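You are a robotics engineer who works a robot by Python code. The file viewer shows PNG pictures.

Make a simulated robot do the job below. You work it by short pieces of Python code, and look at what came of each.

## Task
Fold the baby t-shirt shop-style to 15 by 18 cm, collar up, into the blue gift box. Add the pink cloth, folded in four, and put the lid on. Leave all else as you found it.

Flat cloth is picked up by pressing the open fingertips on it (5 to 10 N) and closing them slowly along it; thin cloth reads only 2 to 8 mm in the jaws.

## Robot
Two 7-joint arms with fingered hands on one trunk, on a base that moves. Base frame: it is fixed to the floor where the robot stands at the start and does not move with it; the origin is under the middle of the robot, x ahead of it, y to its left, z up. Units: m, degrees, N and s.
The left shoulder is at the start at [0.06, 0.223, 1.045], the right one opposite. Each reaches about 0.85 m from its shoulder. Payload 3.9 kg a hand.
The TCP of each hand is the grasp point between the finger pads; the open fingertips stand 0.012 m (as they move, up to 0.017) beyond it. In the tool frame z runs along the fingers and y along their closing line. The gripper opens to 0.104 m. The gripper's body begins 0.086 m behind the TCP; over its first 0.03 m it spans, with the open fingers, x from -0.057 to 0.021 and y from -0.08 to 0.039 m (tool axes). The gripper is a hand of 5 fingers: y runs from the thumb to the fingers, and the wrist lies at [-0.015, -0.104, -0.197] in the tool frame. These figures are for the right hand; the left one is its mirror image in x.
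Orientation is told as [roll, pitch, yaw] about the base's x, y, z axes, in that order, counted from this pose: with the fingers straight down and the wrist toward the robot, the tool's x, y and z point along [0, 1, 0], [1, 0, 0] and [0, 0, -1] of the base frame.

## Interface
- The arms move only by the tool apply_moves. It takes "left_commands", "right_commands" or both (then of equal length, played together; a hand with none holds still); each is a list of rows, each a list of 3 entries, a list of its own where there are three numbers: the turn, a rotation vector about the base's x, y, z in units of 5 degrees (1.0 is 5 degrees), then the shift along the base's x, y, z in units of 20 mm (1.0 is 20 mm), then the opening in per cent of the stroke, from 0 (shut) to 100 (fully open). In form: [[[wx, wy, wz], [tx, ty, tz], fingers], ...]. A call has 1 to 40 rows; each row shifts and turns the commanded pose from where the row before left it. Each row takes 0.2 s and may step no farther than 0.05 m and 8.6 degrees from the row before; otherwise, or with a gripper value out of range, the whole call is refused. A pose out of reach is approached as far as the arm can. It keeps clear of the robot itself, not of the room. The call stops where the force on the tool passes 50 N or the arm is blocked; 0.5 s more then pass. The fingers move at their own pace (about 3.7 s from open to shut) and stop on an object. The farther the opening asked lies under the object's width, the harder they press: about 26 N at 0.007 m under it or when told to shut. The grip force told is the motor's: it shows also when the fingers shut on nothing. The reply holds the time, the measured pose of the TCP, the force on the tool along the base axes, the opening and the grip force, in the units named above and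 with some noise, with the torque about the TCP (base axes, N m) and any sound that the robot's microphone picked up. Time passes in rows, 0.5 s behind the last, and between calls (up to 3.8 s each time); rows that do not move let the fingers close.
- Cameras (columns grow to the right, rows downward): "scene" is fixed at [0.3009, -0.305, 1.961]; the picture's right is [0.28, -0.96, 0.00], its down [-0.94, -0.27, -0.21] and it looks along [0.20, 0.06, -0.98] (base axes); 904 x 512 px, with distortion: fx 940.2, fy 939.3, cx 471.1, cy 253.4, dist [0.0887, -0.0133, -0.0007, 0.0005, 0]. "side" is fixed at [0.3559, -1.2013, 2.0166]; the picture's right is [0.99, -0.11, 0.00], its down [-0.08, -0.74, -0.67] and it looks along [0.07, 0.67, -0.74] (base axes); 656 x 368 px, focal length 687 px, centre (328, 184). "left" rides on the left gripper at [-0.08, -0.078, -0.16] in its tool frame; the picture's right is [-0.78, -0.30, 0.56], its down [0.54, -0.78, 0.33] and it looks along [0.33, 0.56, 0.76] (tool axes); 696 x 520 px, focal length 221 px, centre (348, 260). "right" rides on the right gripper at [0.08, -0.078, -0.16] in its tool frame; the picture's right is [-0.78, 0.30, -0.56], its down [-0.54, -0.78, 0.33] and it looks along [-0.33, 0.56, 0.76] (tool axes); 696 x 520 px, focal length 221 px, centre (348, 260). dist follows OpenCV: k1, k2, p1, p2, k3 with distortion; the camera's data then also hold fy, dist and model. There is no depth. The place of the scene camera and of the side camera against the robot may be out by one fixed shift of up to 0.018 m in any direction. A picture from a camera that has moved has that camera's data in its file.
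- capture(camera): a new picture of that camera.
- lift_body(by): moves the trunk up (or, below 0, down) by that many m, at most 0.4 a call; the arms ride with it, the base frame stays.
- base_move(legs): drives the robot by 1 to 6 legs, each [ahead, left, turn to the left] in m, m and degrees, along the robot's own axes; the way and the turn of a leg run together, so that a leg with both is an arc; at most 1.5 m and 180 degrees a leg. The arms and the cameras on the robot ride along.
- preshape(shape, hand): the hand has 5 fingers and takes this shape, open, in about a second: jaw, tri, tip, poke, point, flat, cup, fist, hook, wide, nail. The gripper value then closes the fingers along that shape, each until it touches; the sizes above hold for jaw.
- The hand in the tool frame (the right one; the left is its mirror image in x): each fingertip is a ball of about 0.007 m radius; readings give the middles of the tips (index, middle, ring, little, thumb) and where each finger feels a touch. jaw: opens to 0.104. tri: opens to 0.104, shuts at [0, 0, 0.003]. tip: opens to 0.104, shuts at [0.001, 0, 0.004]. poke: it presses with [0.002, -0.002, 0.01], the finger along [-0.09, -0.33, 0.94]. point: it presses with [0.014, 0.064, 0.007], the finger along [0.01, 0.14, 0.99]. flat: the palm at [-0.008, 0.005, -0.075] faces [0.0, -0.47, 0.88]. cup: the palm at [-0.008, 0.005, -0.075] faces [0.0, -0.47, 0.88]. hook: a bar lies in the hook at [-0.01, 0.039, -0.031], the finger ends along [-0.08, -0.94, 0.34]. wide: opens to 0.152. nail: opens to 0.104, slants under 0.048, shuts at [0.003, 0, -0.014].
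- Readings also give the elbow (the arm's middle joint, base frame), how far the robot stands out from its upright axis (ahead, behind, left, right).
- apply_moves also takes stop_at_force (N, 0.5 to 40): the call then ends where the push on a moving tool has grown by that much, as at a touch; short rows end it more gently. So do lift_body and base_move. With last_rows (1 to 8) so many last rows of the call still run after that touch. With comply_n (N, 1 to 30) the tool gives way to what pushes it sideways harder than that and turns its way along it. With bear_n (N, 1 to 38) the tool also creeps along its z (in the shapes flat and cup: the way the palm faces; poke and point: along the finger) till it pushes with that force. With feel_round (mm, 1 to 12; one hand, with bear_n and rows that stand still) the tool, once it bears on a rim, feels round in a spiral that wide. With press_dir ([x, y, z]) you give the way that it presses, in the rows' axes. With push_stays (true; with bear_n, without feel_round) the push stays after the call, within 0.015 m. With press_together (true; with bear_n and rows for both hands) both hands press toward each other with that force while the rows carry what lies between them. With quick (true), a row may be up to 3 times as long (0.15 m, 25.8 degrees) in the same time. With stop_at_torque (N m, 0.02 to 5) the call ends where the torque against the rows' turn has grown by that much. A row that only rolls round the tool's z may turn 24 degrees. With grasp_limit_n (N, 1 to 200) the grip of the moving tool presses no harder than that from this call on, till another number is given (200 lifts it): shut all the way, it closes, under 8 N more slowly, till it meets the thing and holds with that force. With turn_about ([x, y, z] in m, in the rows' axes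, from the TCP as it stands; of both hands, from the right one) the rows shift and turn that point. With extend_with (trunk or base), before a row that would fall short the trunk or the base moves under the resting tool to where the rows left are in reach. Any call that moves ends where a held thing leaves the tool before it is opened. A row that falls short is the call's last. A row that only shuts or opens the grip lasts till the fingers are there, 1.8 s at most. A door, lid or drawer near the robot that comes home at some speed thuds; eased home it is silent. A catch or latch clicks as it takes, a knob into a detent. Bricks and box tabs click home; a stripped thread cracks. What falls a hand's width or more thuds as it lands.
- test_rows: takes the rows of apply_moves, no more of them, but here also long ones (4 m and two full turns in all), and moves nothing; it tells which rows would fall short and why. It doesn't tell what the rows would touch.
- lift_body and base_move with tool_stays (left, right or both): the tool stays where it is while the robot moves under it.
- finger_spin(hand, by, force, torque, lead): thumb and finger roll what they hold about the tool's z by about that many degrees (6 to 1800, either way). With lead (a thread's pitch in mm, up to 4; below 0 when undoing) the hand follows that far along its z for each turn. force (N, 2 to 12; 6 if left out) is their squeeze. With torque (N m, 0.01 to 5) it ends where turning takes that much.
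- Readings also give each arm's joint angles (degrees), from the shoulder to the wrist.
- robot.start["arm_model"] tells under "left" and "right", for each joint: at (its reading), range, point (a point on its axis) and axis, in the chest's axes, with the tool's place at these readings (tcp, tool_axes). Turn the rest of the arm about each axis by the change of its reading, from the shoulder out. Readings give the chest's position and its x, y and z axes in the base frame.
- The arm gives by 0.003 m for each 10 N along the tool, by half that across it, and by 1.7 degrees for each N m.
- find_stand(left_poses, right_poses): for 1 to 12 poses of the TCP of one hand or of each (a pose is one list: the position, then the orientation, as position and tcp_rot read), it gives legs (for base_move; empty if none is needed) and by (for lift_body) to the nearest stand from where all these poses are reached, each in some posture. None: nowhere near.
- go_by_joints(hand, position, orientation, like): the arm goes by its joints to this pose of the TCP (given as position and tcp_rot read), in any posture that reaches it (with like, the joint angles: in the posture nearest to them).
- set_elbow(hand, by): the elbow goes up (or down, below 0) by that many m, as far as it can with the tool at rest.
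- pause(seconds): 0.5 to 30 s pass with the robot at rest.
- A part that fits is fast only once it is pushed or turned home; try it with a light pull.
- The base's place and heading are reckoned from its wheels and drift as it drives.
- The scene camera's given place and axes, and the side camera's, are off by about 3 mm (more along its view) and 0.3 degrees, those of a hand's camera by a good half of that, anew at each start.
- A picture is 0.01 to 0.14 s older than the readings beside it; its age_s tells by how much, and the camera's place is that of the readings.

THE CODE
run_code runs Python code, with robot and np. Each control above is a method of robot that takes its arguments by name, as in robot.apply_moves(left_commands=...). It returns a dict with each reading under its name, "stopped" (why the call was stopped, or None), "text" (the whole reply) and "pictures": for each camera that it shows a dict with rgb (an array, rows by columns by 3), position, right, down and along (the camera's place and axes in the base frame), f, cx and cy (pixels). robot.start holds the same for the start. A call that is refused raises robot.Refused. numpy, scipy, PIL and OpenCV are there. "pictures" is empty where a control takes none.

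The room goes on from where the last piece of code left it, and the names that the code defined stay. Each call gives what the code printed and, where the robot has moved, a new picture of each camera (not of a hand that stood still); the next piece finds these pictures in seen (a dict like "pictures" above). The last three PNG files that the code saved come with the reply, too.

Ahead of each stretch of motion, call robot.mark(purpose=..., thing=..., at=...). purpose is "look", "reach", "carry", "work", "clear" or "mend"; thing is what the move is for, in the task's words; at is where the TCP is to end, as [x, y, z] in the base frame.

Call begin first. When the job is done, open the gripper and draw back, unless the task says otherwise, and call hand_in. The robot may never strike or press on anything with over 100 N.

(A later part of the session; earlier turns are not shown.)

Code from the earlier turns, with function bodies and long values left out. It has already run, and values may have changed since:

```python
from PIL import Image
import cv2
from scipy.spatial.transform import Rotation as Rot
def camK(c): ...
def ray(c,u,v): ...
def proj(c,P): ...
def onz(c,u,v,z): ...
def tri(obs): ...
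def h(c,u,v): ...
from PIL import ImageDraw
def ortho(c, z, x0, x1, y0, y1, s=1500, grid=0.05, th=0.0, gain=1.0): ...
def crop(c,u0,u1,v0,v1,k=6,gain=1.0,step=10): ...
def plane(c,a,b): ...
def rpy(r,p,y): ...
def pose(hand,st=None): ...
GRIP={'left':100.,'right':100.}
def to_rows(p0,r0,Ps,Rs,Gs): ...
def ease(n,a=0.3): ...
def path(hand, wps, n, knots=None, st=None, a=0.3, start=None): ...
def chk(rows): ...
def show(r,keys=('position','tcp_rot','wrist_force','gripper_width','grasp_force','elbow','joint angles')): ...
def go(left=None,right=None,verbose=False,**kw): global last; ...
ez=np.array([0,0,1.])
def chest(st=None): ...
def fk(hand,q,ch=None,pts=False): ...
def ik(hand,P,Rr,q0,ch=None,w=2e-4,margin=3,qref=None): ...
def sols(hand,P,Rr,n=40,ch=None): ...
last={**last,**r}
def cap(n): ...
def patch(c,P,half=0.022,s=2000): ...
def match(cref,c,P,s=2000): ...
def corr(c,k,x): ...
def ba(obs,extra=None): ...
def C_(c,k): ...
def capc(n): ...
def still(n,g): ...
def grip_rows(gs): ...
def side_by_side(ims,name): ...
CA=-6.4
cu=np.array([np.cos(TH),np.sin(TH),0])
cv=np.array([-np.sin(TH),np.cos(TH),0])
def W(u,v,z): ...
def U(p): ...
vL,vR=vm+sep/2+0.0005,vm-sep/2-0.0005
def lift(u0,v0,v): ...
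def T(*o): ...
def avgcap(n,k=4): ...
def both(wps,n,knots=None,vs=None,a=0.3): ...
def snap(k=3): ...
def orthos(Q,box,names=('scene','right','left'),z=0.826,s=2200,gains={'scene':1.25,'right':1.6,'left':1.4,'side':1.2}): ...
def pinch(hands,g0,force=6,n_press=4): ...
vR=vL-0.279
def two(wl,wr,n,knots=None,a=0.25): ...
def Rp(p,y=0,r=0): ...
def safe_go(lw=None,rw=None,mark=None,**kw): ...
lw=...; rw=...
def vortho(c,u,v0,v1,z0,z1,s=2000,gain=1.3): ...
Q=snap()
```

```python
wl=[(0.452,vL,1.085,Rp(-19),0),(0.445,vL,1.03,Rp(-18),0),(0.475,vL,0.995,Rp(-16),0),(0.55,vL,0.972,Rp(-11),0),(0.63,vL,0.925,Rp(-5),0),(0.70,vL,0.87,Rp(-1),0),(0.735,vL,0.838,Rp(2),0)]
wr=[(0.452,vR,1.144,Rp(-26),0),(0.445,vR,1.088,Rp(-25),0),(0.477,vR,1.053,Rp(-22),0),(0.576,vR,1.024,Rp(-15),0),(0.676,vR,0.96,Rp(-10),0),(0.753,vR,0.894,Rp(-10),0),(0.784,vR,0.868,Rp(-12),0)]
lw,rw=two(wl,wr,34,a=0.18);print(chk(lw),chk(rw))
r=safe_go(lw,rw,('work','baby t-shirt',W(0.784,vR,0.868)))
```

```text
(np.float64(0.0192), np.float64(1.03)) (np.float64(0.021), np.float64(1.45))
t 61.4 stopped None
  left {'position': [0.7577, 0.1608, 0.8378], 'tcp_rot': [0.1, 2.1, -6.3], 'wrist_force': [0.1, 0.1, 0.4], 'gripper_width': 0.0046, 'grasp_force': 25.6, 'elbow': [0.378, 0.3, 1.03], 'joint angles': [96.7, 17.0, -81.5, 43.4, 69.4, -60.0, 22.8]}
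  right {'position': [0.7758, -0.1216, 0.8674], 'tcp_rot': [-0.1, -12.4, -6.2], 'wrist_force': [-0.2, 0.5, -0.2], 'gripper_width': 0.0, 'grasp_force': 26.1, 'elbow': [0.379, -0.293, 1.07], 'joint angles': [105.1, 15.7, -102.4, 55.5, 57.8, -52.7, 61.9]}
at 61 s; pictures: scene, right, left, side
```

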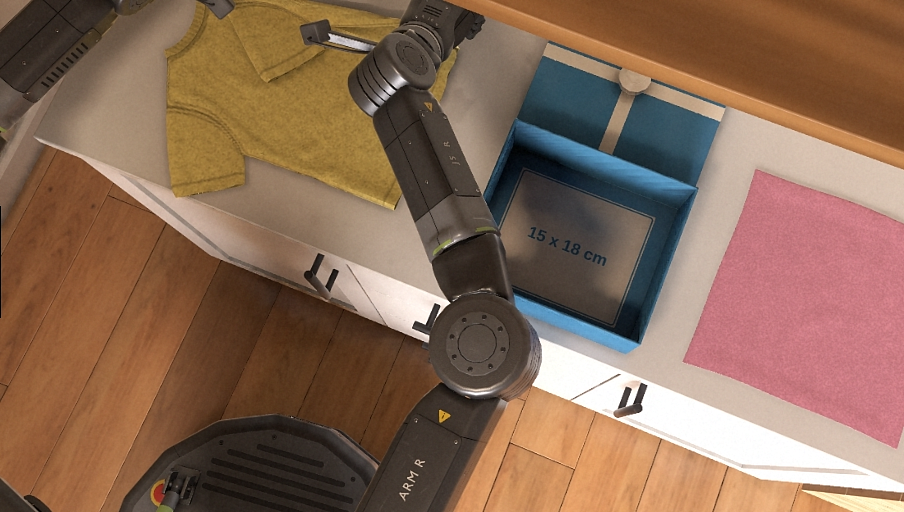

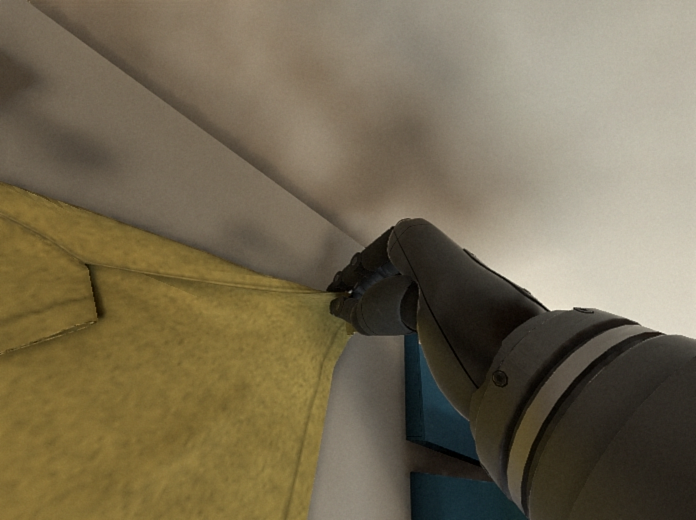

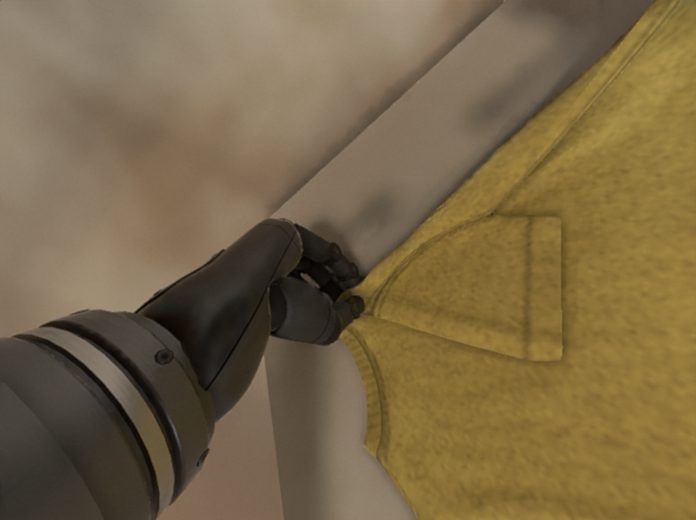

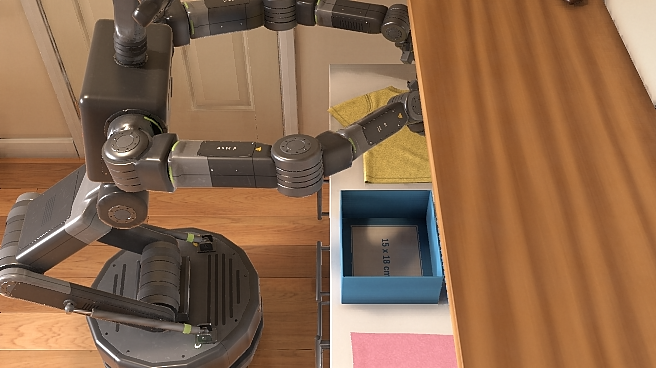

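```python
Q=snap();orthos(Q,(0.42,0.85,-0.15,0.35),s=2200,z=0.825)
```

```text
at 62 s; pictures: o_scene.png, o_right.png, o_left.png
```

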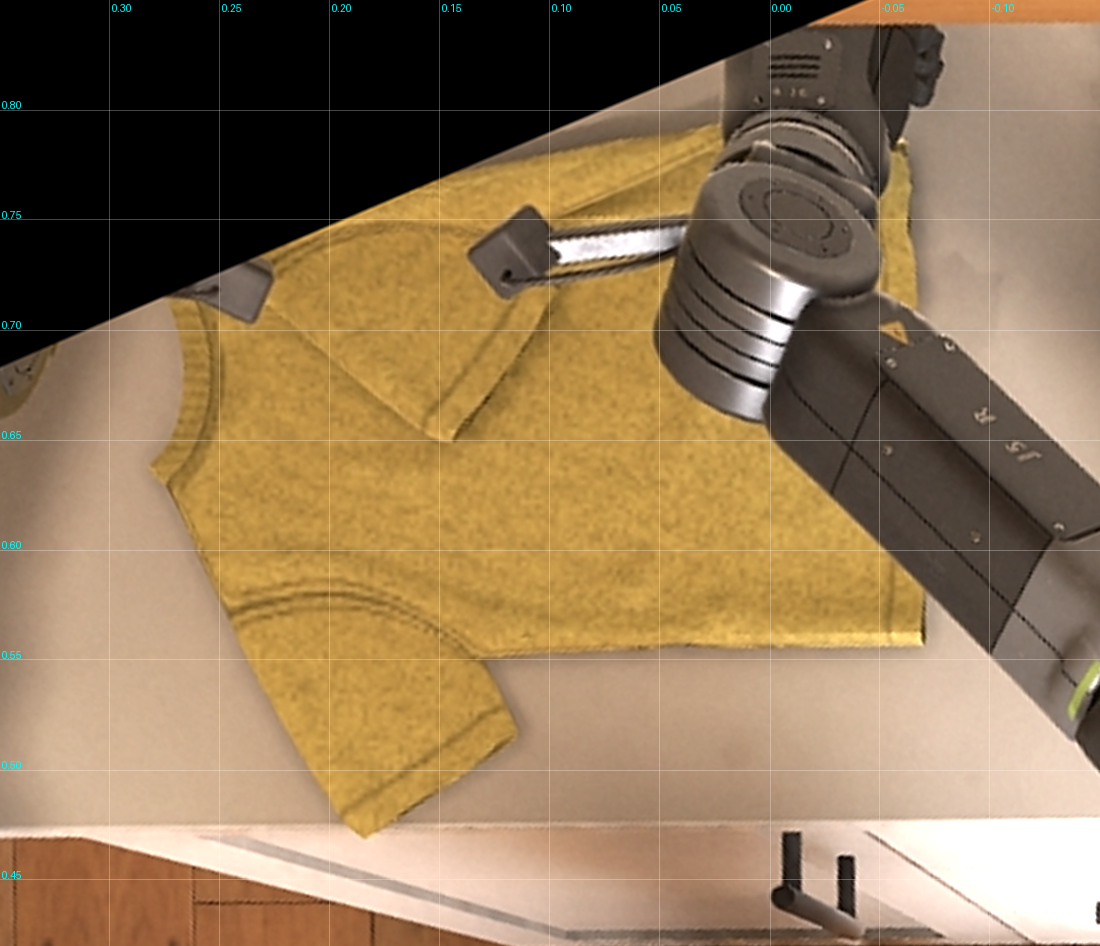

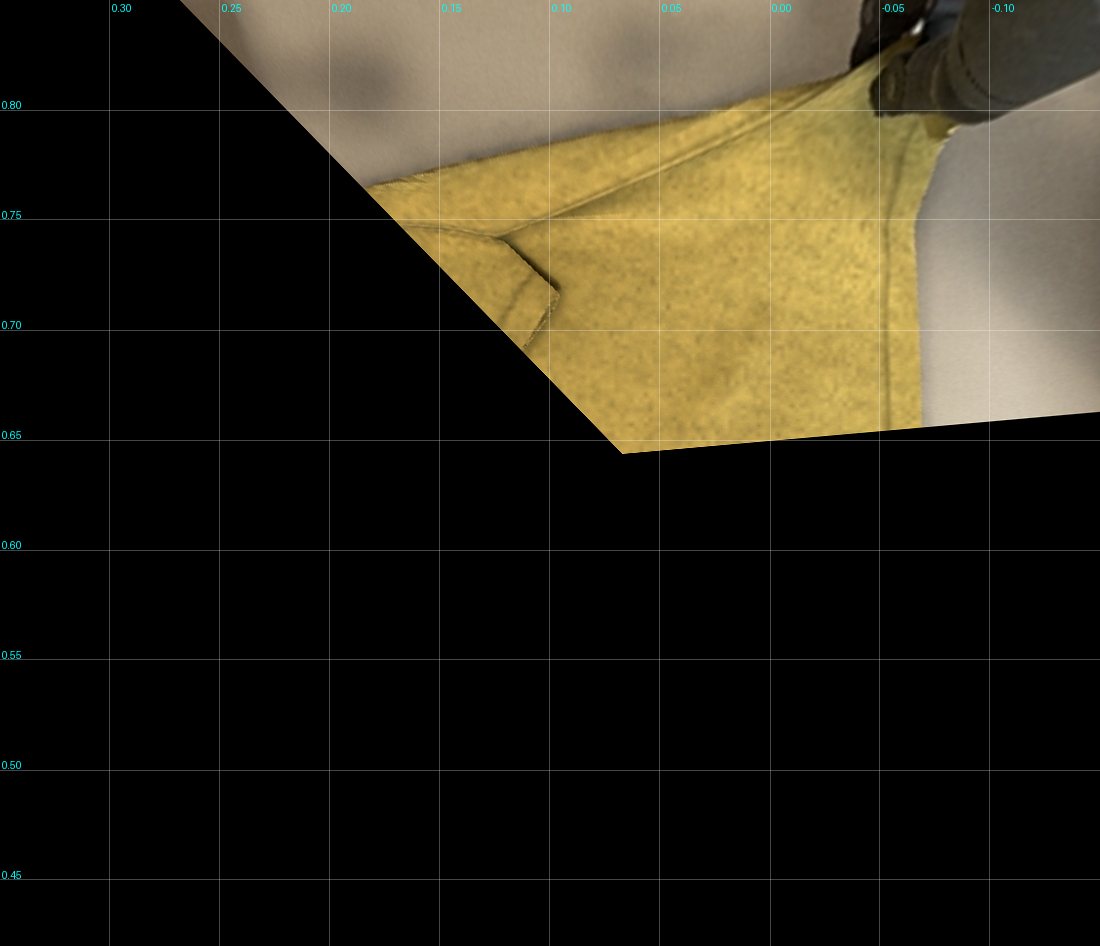

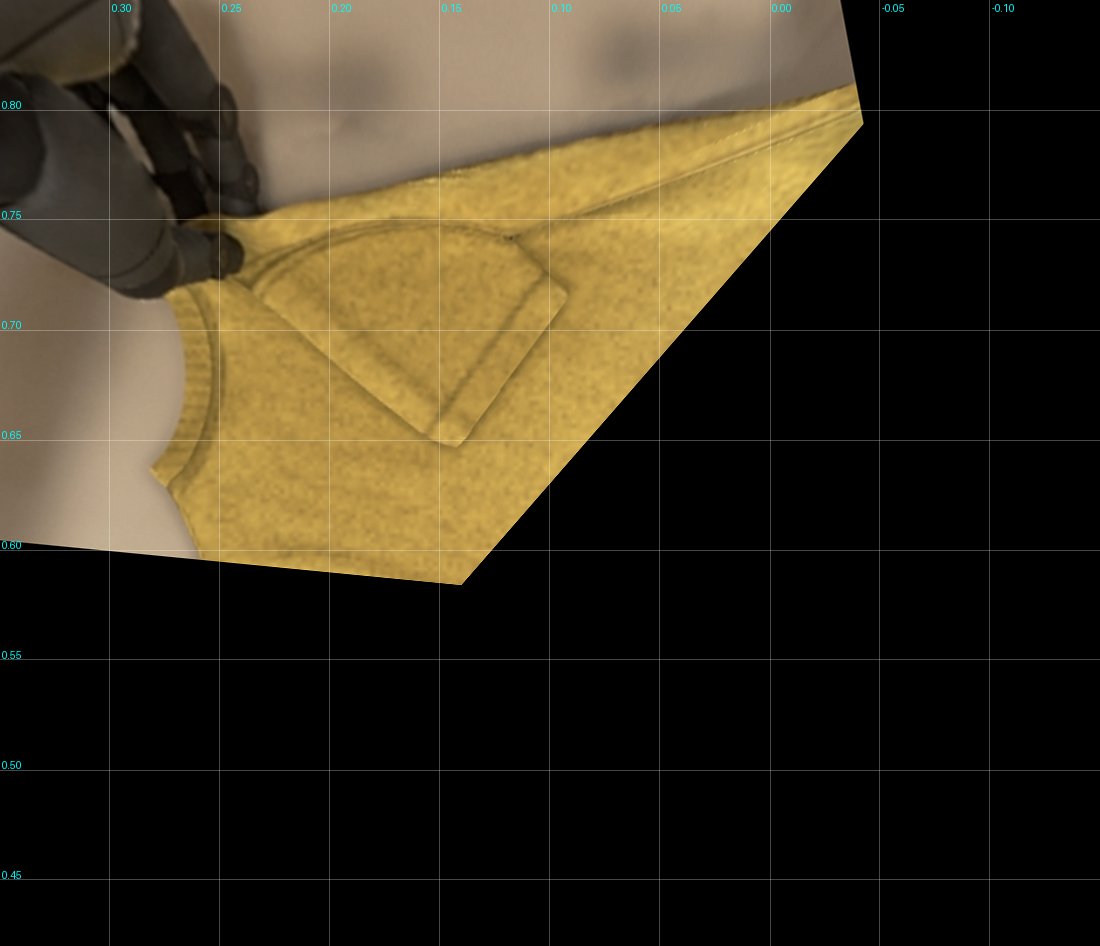

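```python
wl=[(0.755,vL,0.838,Rp(-6),0)]*5
wr=[(0.804,vR,0.868,Rp(-15),0),(0.78,vR,0.876,Rp(-18),0),(0.755,vR,0.868,Rp(-22),0),(0.738,vR,0.85,Rp(-25),0),(0.733,vR,0.840,Rp(-25),0)]
lw,rw=two(wl,wr,18,knots=[0,.28,.5,.7,.88,1],a=0.2);print(chk(lw),chk(rw))
r=safe_go(lw,rw,('work','baby t-shirt',W(0.733,vR,0.84)))
Q=snap();orthos(Q,(0.45,0.85,-0.15,0.35),s=2000,z=0.827)
```

```text
(np.float64(0.0059), np.float64(2.41)) (np.float64(0.0101), np.float64(1.5))
t 65.7 stopped None
  left {'position': [0.7777, 0.1584, 0.8383], 'tcp_rot': [-0.4, -5.9, -6.3], 'wrist_force': [-0.3, 0.1, 0.2], 'gripper_width': 0.0046, 'grasp_force': 25.8, 'elbow': [0.375, 0.311, 1.026], 'joint angles': [96.0, 18.9, -84.6, 46.7, 66.2, -50.7, 27.8]}
  right {'position': [0.7245, -0.1166, 0.8403], 'tcp_rot': [0.3, -24.8, -6.5], 'wrist_force': [0.0, 0.4, 0.2], 'gripper_width': 0.0, 'grasp_force': 26.3, 'elbow': [0.364, -0.344, 1.059], 'joint angles': [103.5, 24.9, -108.0, 82.4, 29.1, -58.6, 92.5]}
at 67 s; pictures: scene, right, left, side, o_scene.png, o_right.png, o_left.png
```

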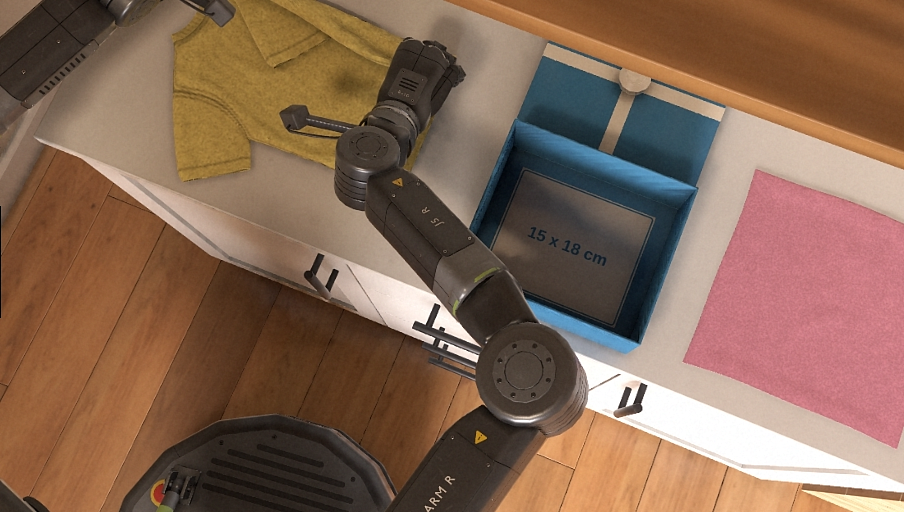

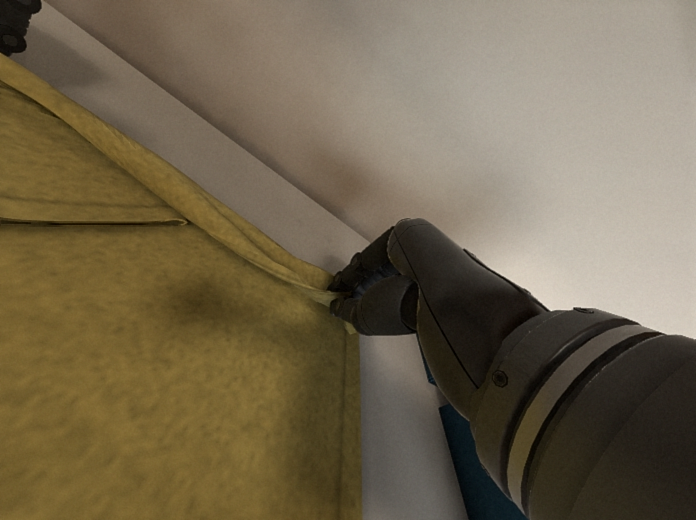

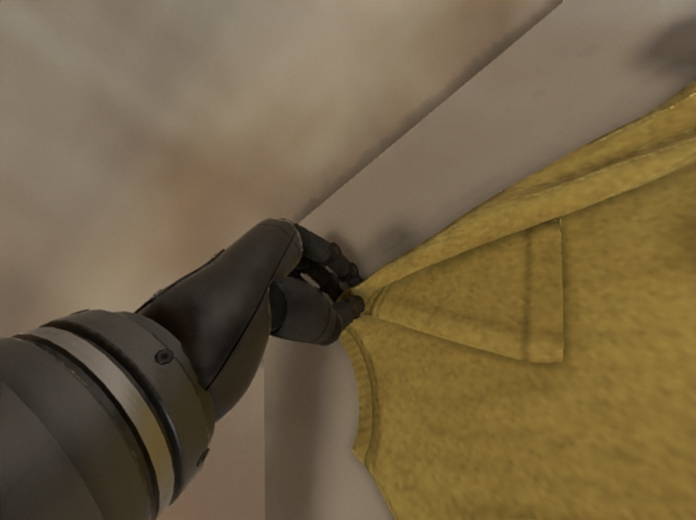

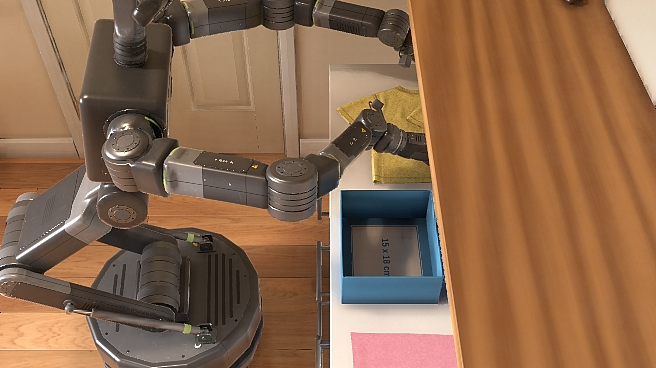

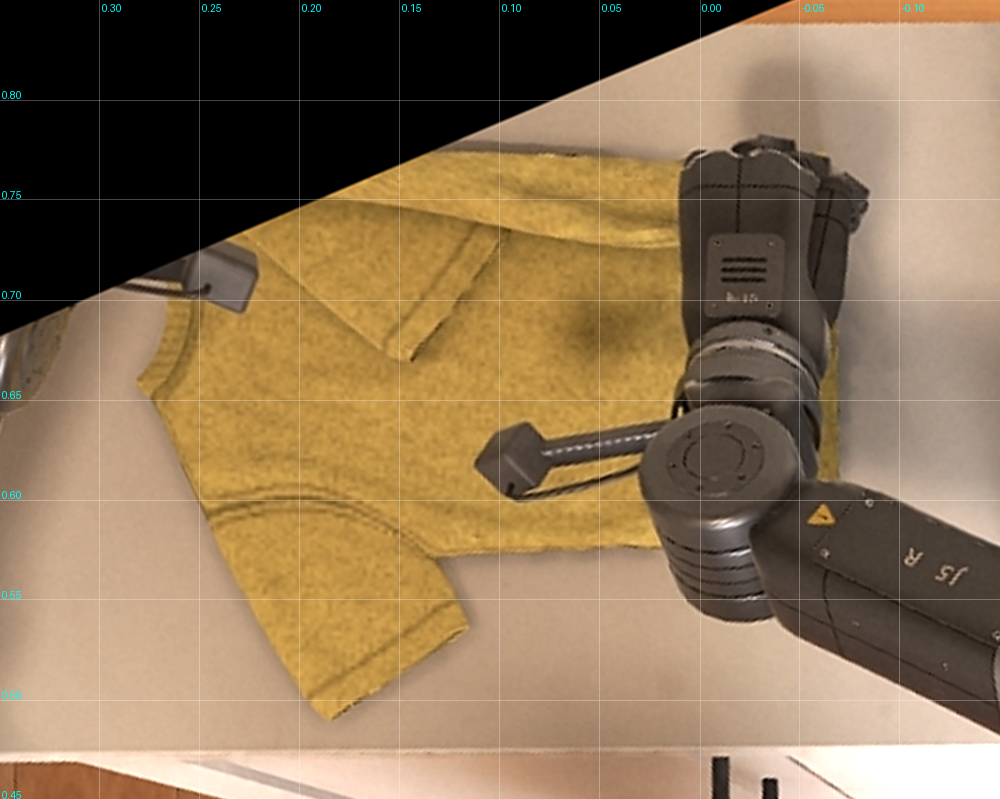

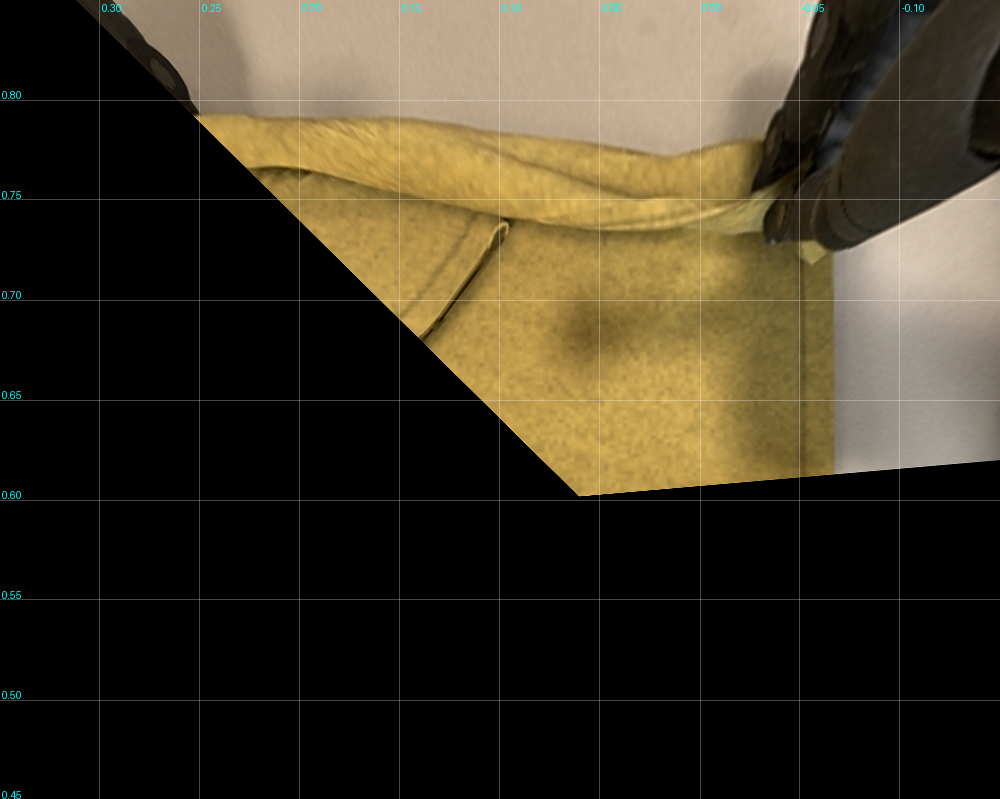

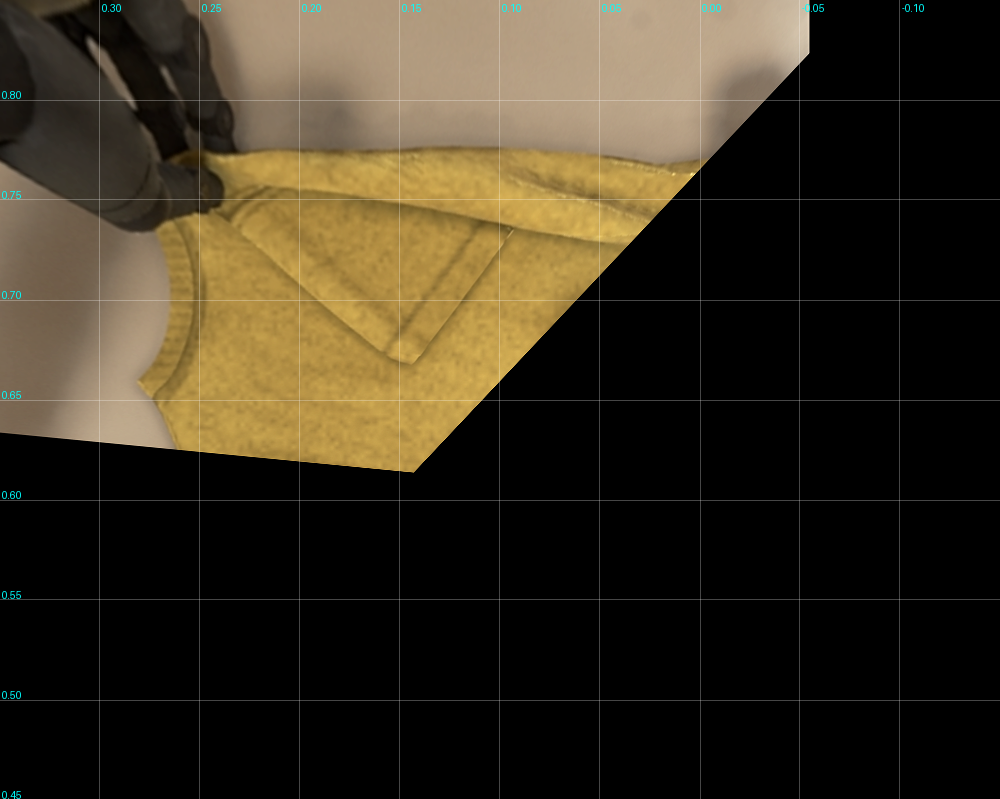

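```python
robot.mark(purpose='reach',thing='baby t-shirt sleeve',at=list(map(float,W(0.705,0.165,0.885))))
lw=grip_rows([13,26]);GRIP['left']=26
lw+=path('left',[(W(0.753,vL,0.862),None,30),(W(0.735,0.215,0.885),Rp(-3),30),(W(0.705,0.165,0.885),Rp(0),30)],11)
r=go(left=lw)
Q=snap();orthos(Q,(0.55,0.85,-0.1,0.32),s=2600,z=0.828)
```

```text
t 70.9 stopped None
  left {'position': [0.7186, 0.0852, 0.8842], 'tcp_rot': [0.3, -0.1, -6.5], 'wrist_force': [-0.2, 0.4, 0.3], 'gripper_width': 0.0308, 'grasp_force': 0.0, 'elbow': [0.378, 0.302, 1.057], 'joint angles': [101.9, 17.4, -85.7, 60.3, 65.7, -65.6, 40.5]}
  right {'position': [0.7244, -0.1163, 0.8399], 'tcp_rot': [0.3, -24.7, -6.5], 'wrist_force': [-0.2, 0.2, 0.2], 'gripper_width': 0.0, 'grasp_force': 25.9, 'elbow': [0.365, -0.343, 1.059], 'joint angles': [103.6, 24.9, -108.0, 82.5, 29.2, -58.7, 92.4]}
at 72 s; pictures: scene, left, side, o_scene.png, o_right.png, o_left.png
```

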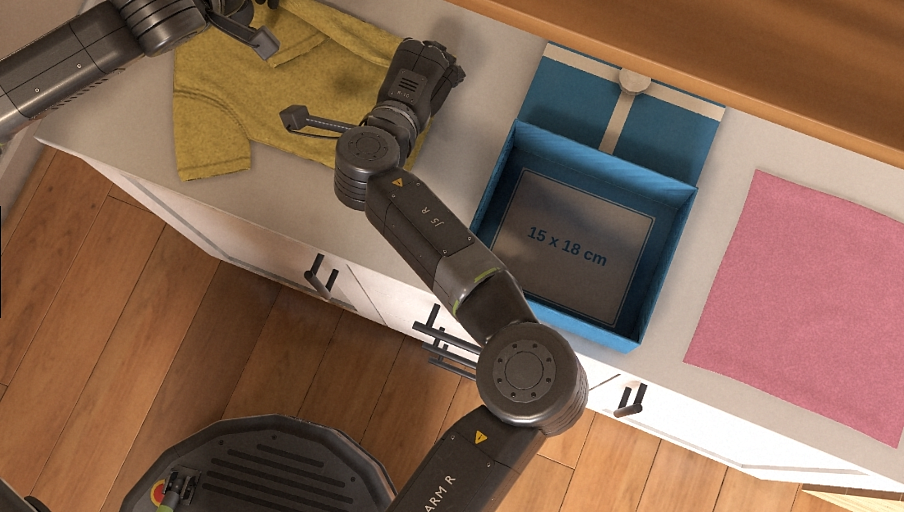

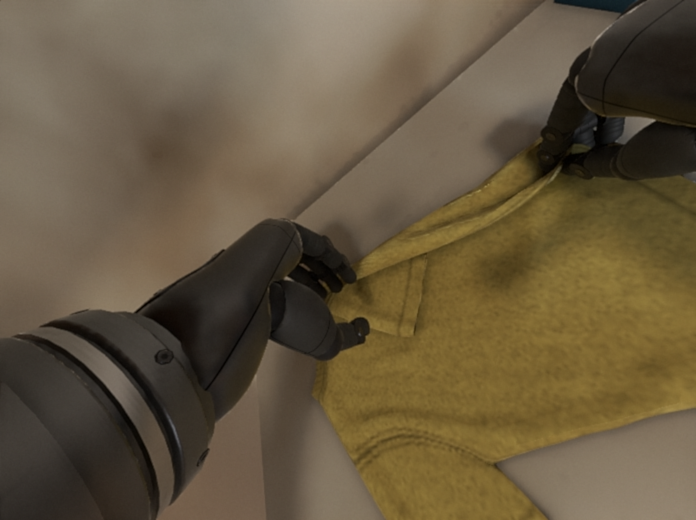

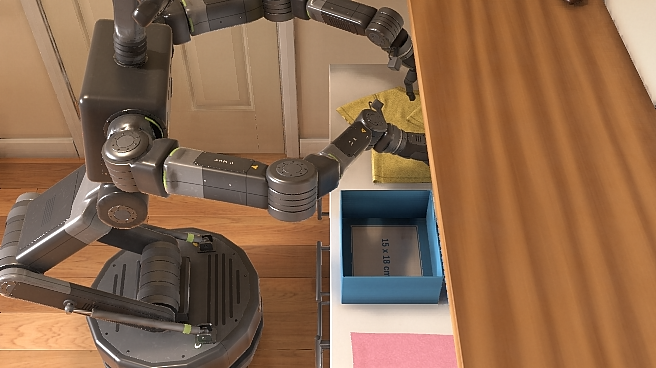

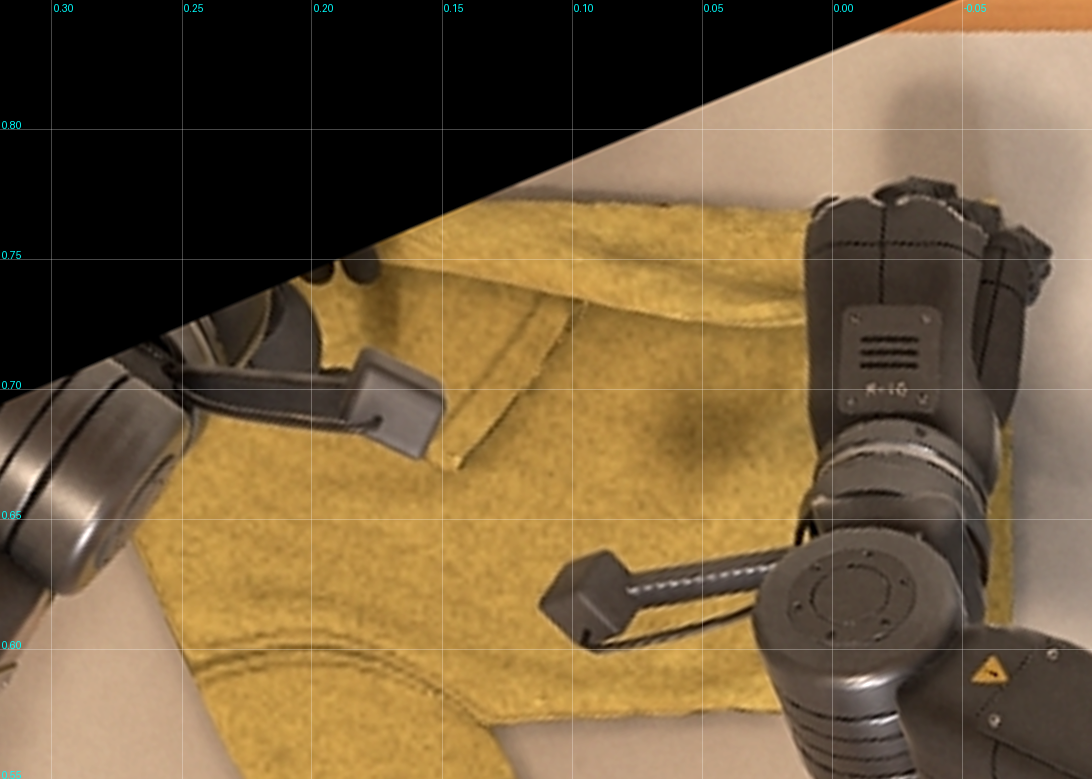

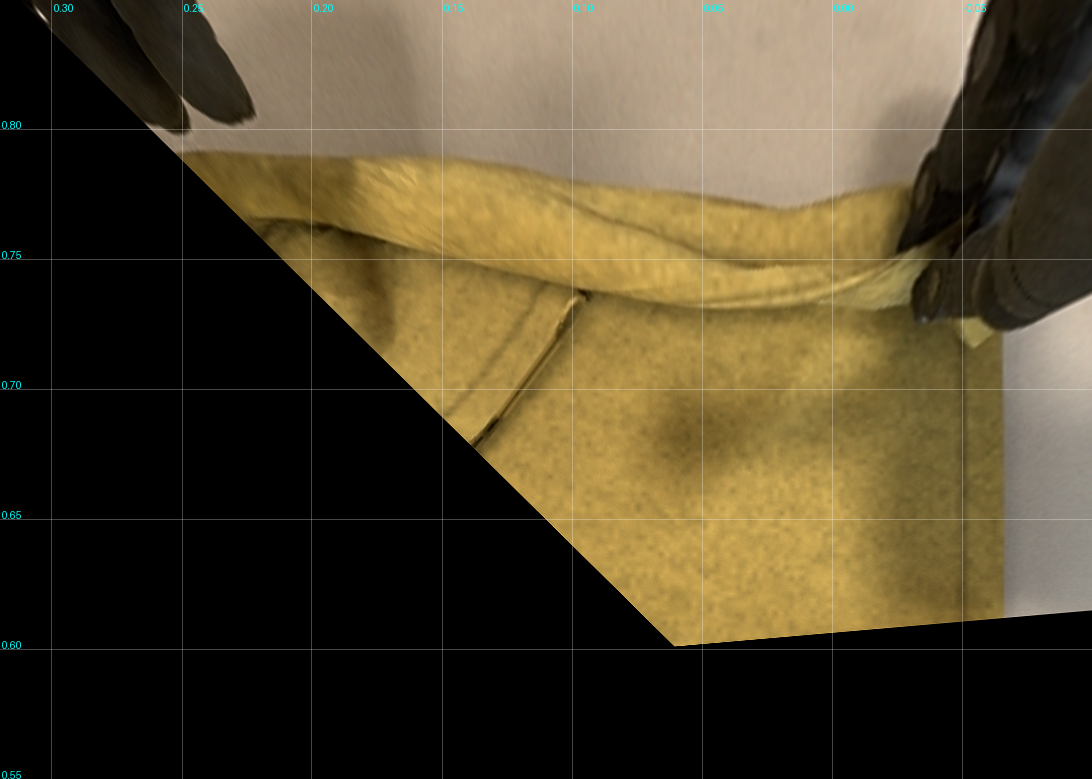

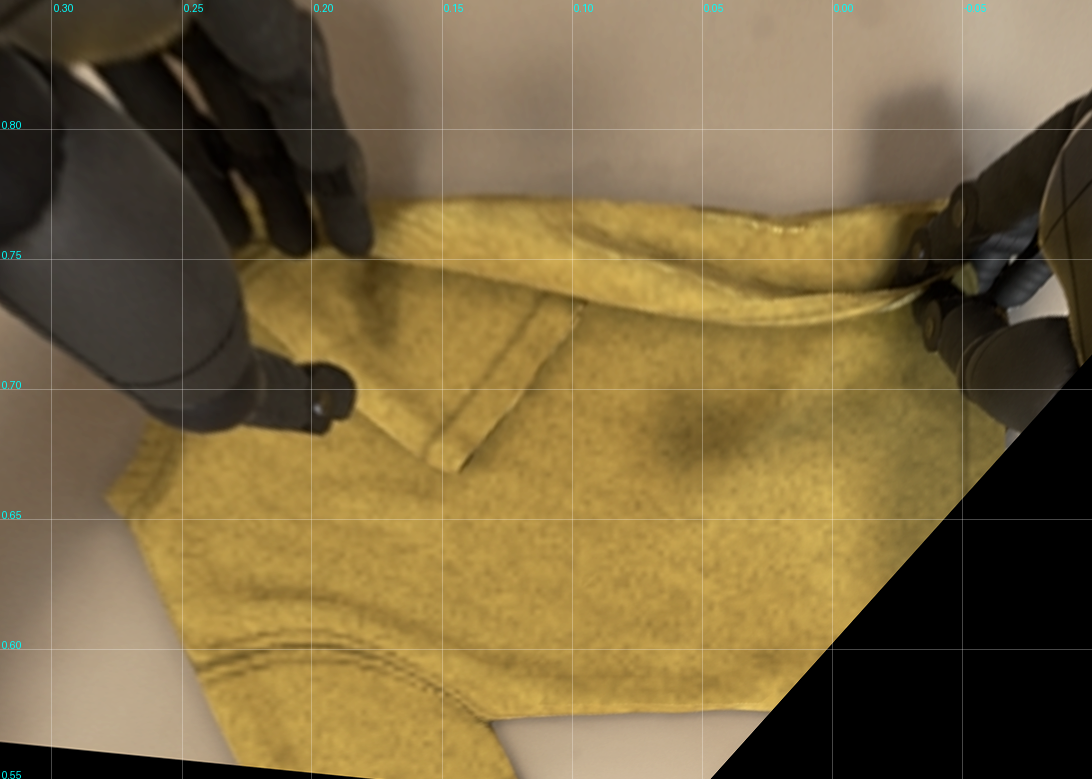

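```python
def shift_rows(vec,n,gs):
    gs=gs if hasattr(gs,'__len__') else [gs]*n
    return [[[0,0,0],[float(a) for a in np.array(vec)/n/0.02],float(g)] for g in gs]
robot.mark(purpose='mend',thing='baby t-shirt sleeve',at=list(map(float,W(0.704,0.148,0.836))))
r=go(left=path('left',[(W(0.704,0.149,0.86),Rp(0),25),(W(0.704,0.148,0.842),Rp(0),25)],7))
r=go(left=still(5,25)+shift_rows(0.013*cu,5,[20,15,0,0,0])+still(3,0),bear_n=3.5)
c=avgcap('left');crop(c,260,520,200,400,k=5,step=20,gain=1.8).save('a.png')
```

```text
t 73.7 stopped None
  left {'position': [0.7163, 0.0691, 0.8424], 'tcp_rot': [-0.2, -0.2, -6.5], 'wrist_force': [0.0, 0.4, 0.1], 'gripper_width': 0.0267, 'grasp_force': 0.1, 'elbow': [0.38, 0.294, 1.035], 'joint angles': [97.9, 16.0, -86.5, 60.5, 62.1, -62.6, 43.8]}
  right {'position': [0.7243, -0.1162, 0.8401], 'tcp_rot': [0.3, -24.7, -6.5], 'wrist_force': [-0.1, 0.6, 0.4], 'gripper_width': 0.0, 'grasp_force': 25.8, 'elbow': [0.365, -0.343, 1.059], 'joint angles': [103.6, 24.8, -108.0, 82.5, 29.2, -58.7, 92.4]}
t 76.8 stopped None
  left {'position': [0.7298, 0.0667, 0.8342], 'tcp_rot': [-0.3, -0.5, -6.5], 'wrist_force': [-0.6, -0.4, 4.7], 'gripper_width': 0.0043, 'grasp_force': 26.4, 'elbow': [0.383, 0.279, 1.029], 'joint angles': [96.9, 13.3, -85.9, 54.7, 62.4, -60.6, 40.8]}
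  right {'position': [0.724, -0.1166, 0.8398], 'tcp_rot': [0.3, -24.7, -6.5], 'wrist_force': [-0.1, 0.3, 0.2], 'gripper_width': 0.0, 'grasp_force': 25.3, 'elbow': [0.365, -0.343, 1.058], 'joint angles': [103.5, 24.9, -108.0, 82.4, 29.1, -58.6, 92.4]}
at 77 s; pictures: scene, left, side, a.png
```

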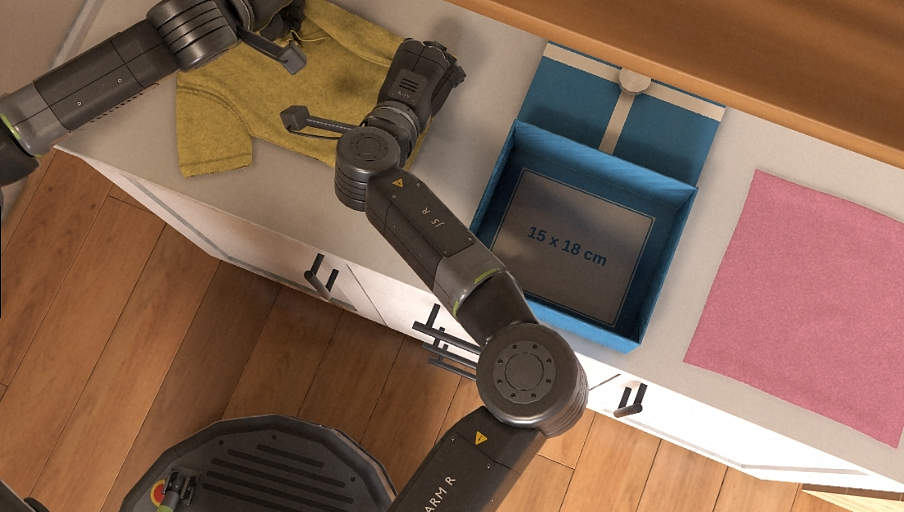

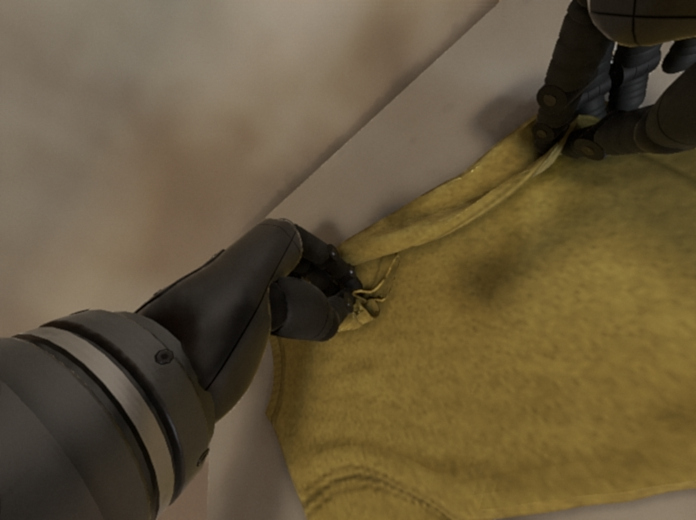

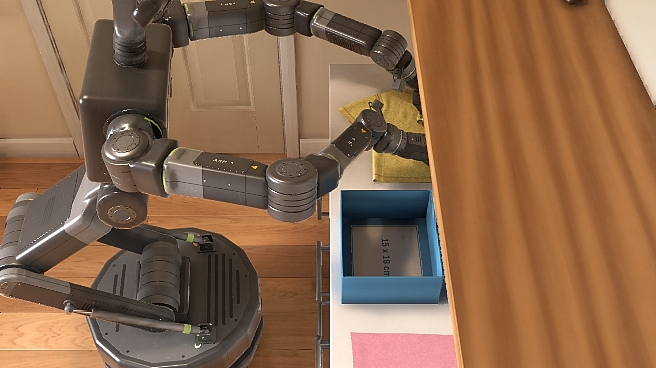

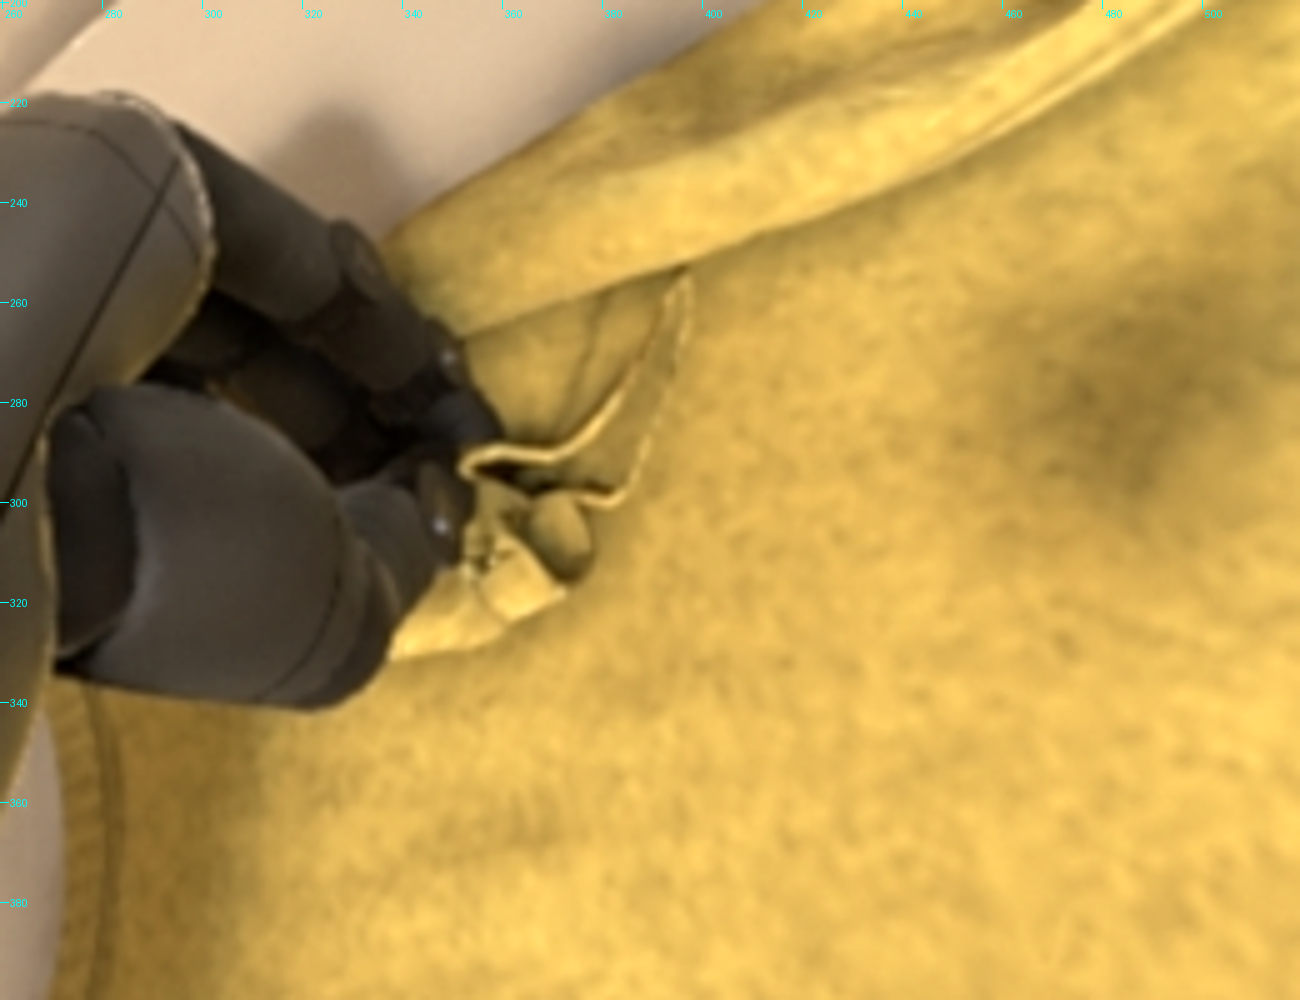

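```python
robot.mark(purpose='mend',thing='baby t-shirt sleeve',at=list(map(float,W(0.676,0.174,0.843))))
r=go(left=path('left',[(W(0.714,0.150,0.856),Rp(0,-2),0),(W(0.695,0.162,0.86),Rp(-3,-11),0),(W(0.678,0.173,0.845),Rp(-5,-19),0)],12))
Q=snap();orthos(Q,(0.55,0.85,-0.1,0.32),s=2600,z=0.828)
```

```text
t 78.8 stopped stopped in row 5 (left hand): the held thing left the tool; the commanded pose is now the measured one
  left {'position': [0.7248, 0.0704, 0.854], 'tcp_rot': [0.1, 0.4, -8.7], 'wrist_force': [-0.1, 0.5, -0.1], 'gripper_width': 0.0, 'grasp_force': 26.5, 'elbow': [0.382, 0.286, 1.038], 'joint angles': [98.4, 14.5, -84.5, 56.1, 64.4, -62.9, 37.3]}
  right {'position': [0.7243, -0.1167, 0.84], 'tcp_rot': [0.3, -24.7, -6.5], 'wrist_force': [0.1, 0.3, 0.5], 'gripper_width': 0.0, 'grasp_force': 25.8, 'elbow': [0.365, -0.344, 1.059], 'joint angles': [103.6, 24.9, -108.0, 82.5, 29.1, -58.7, 92.4]}
at 80 s; pictures: scene, left, side, o_scene.png, o_right.png, o_left.png
```

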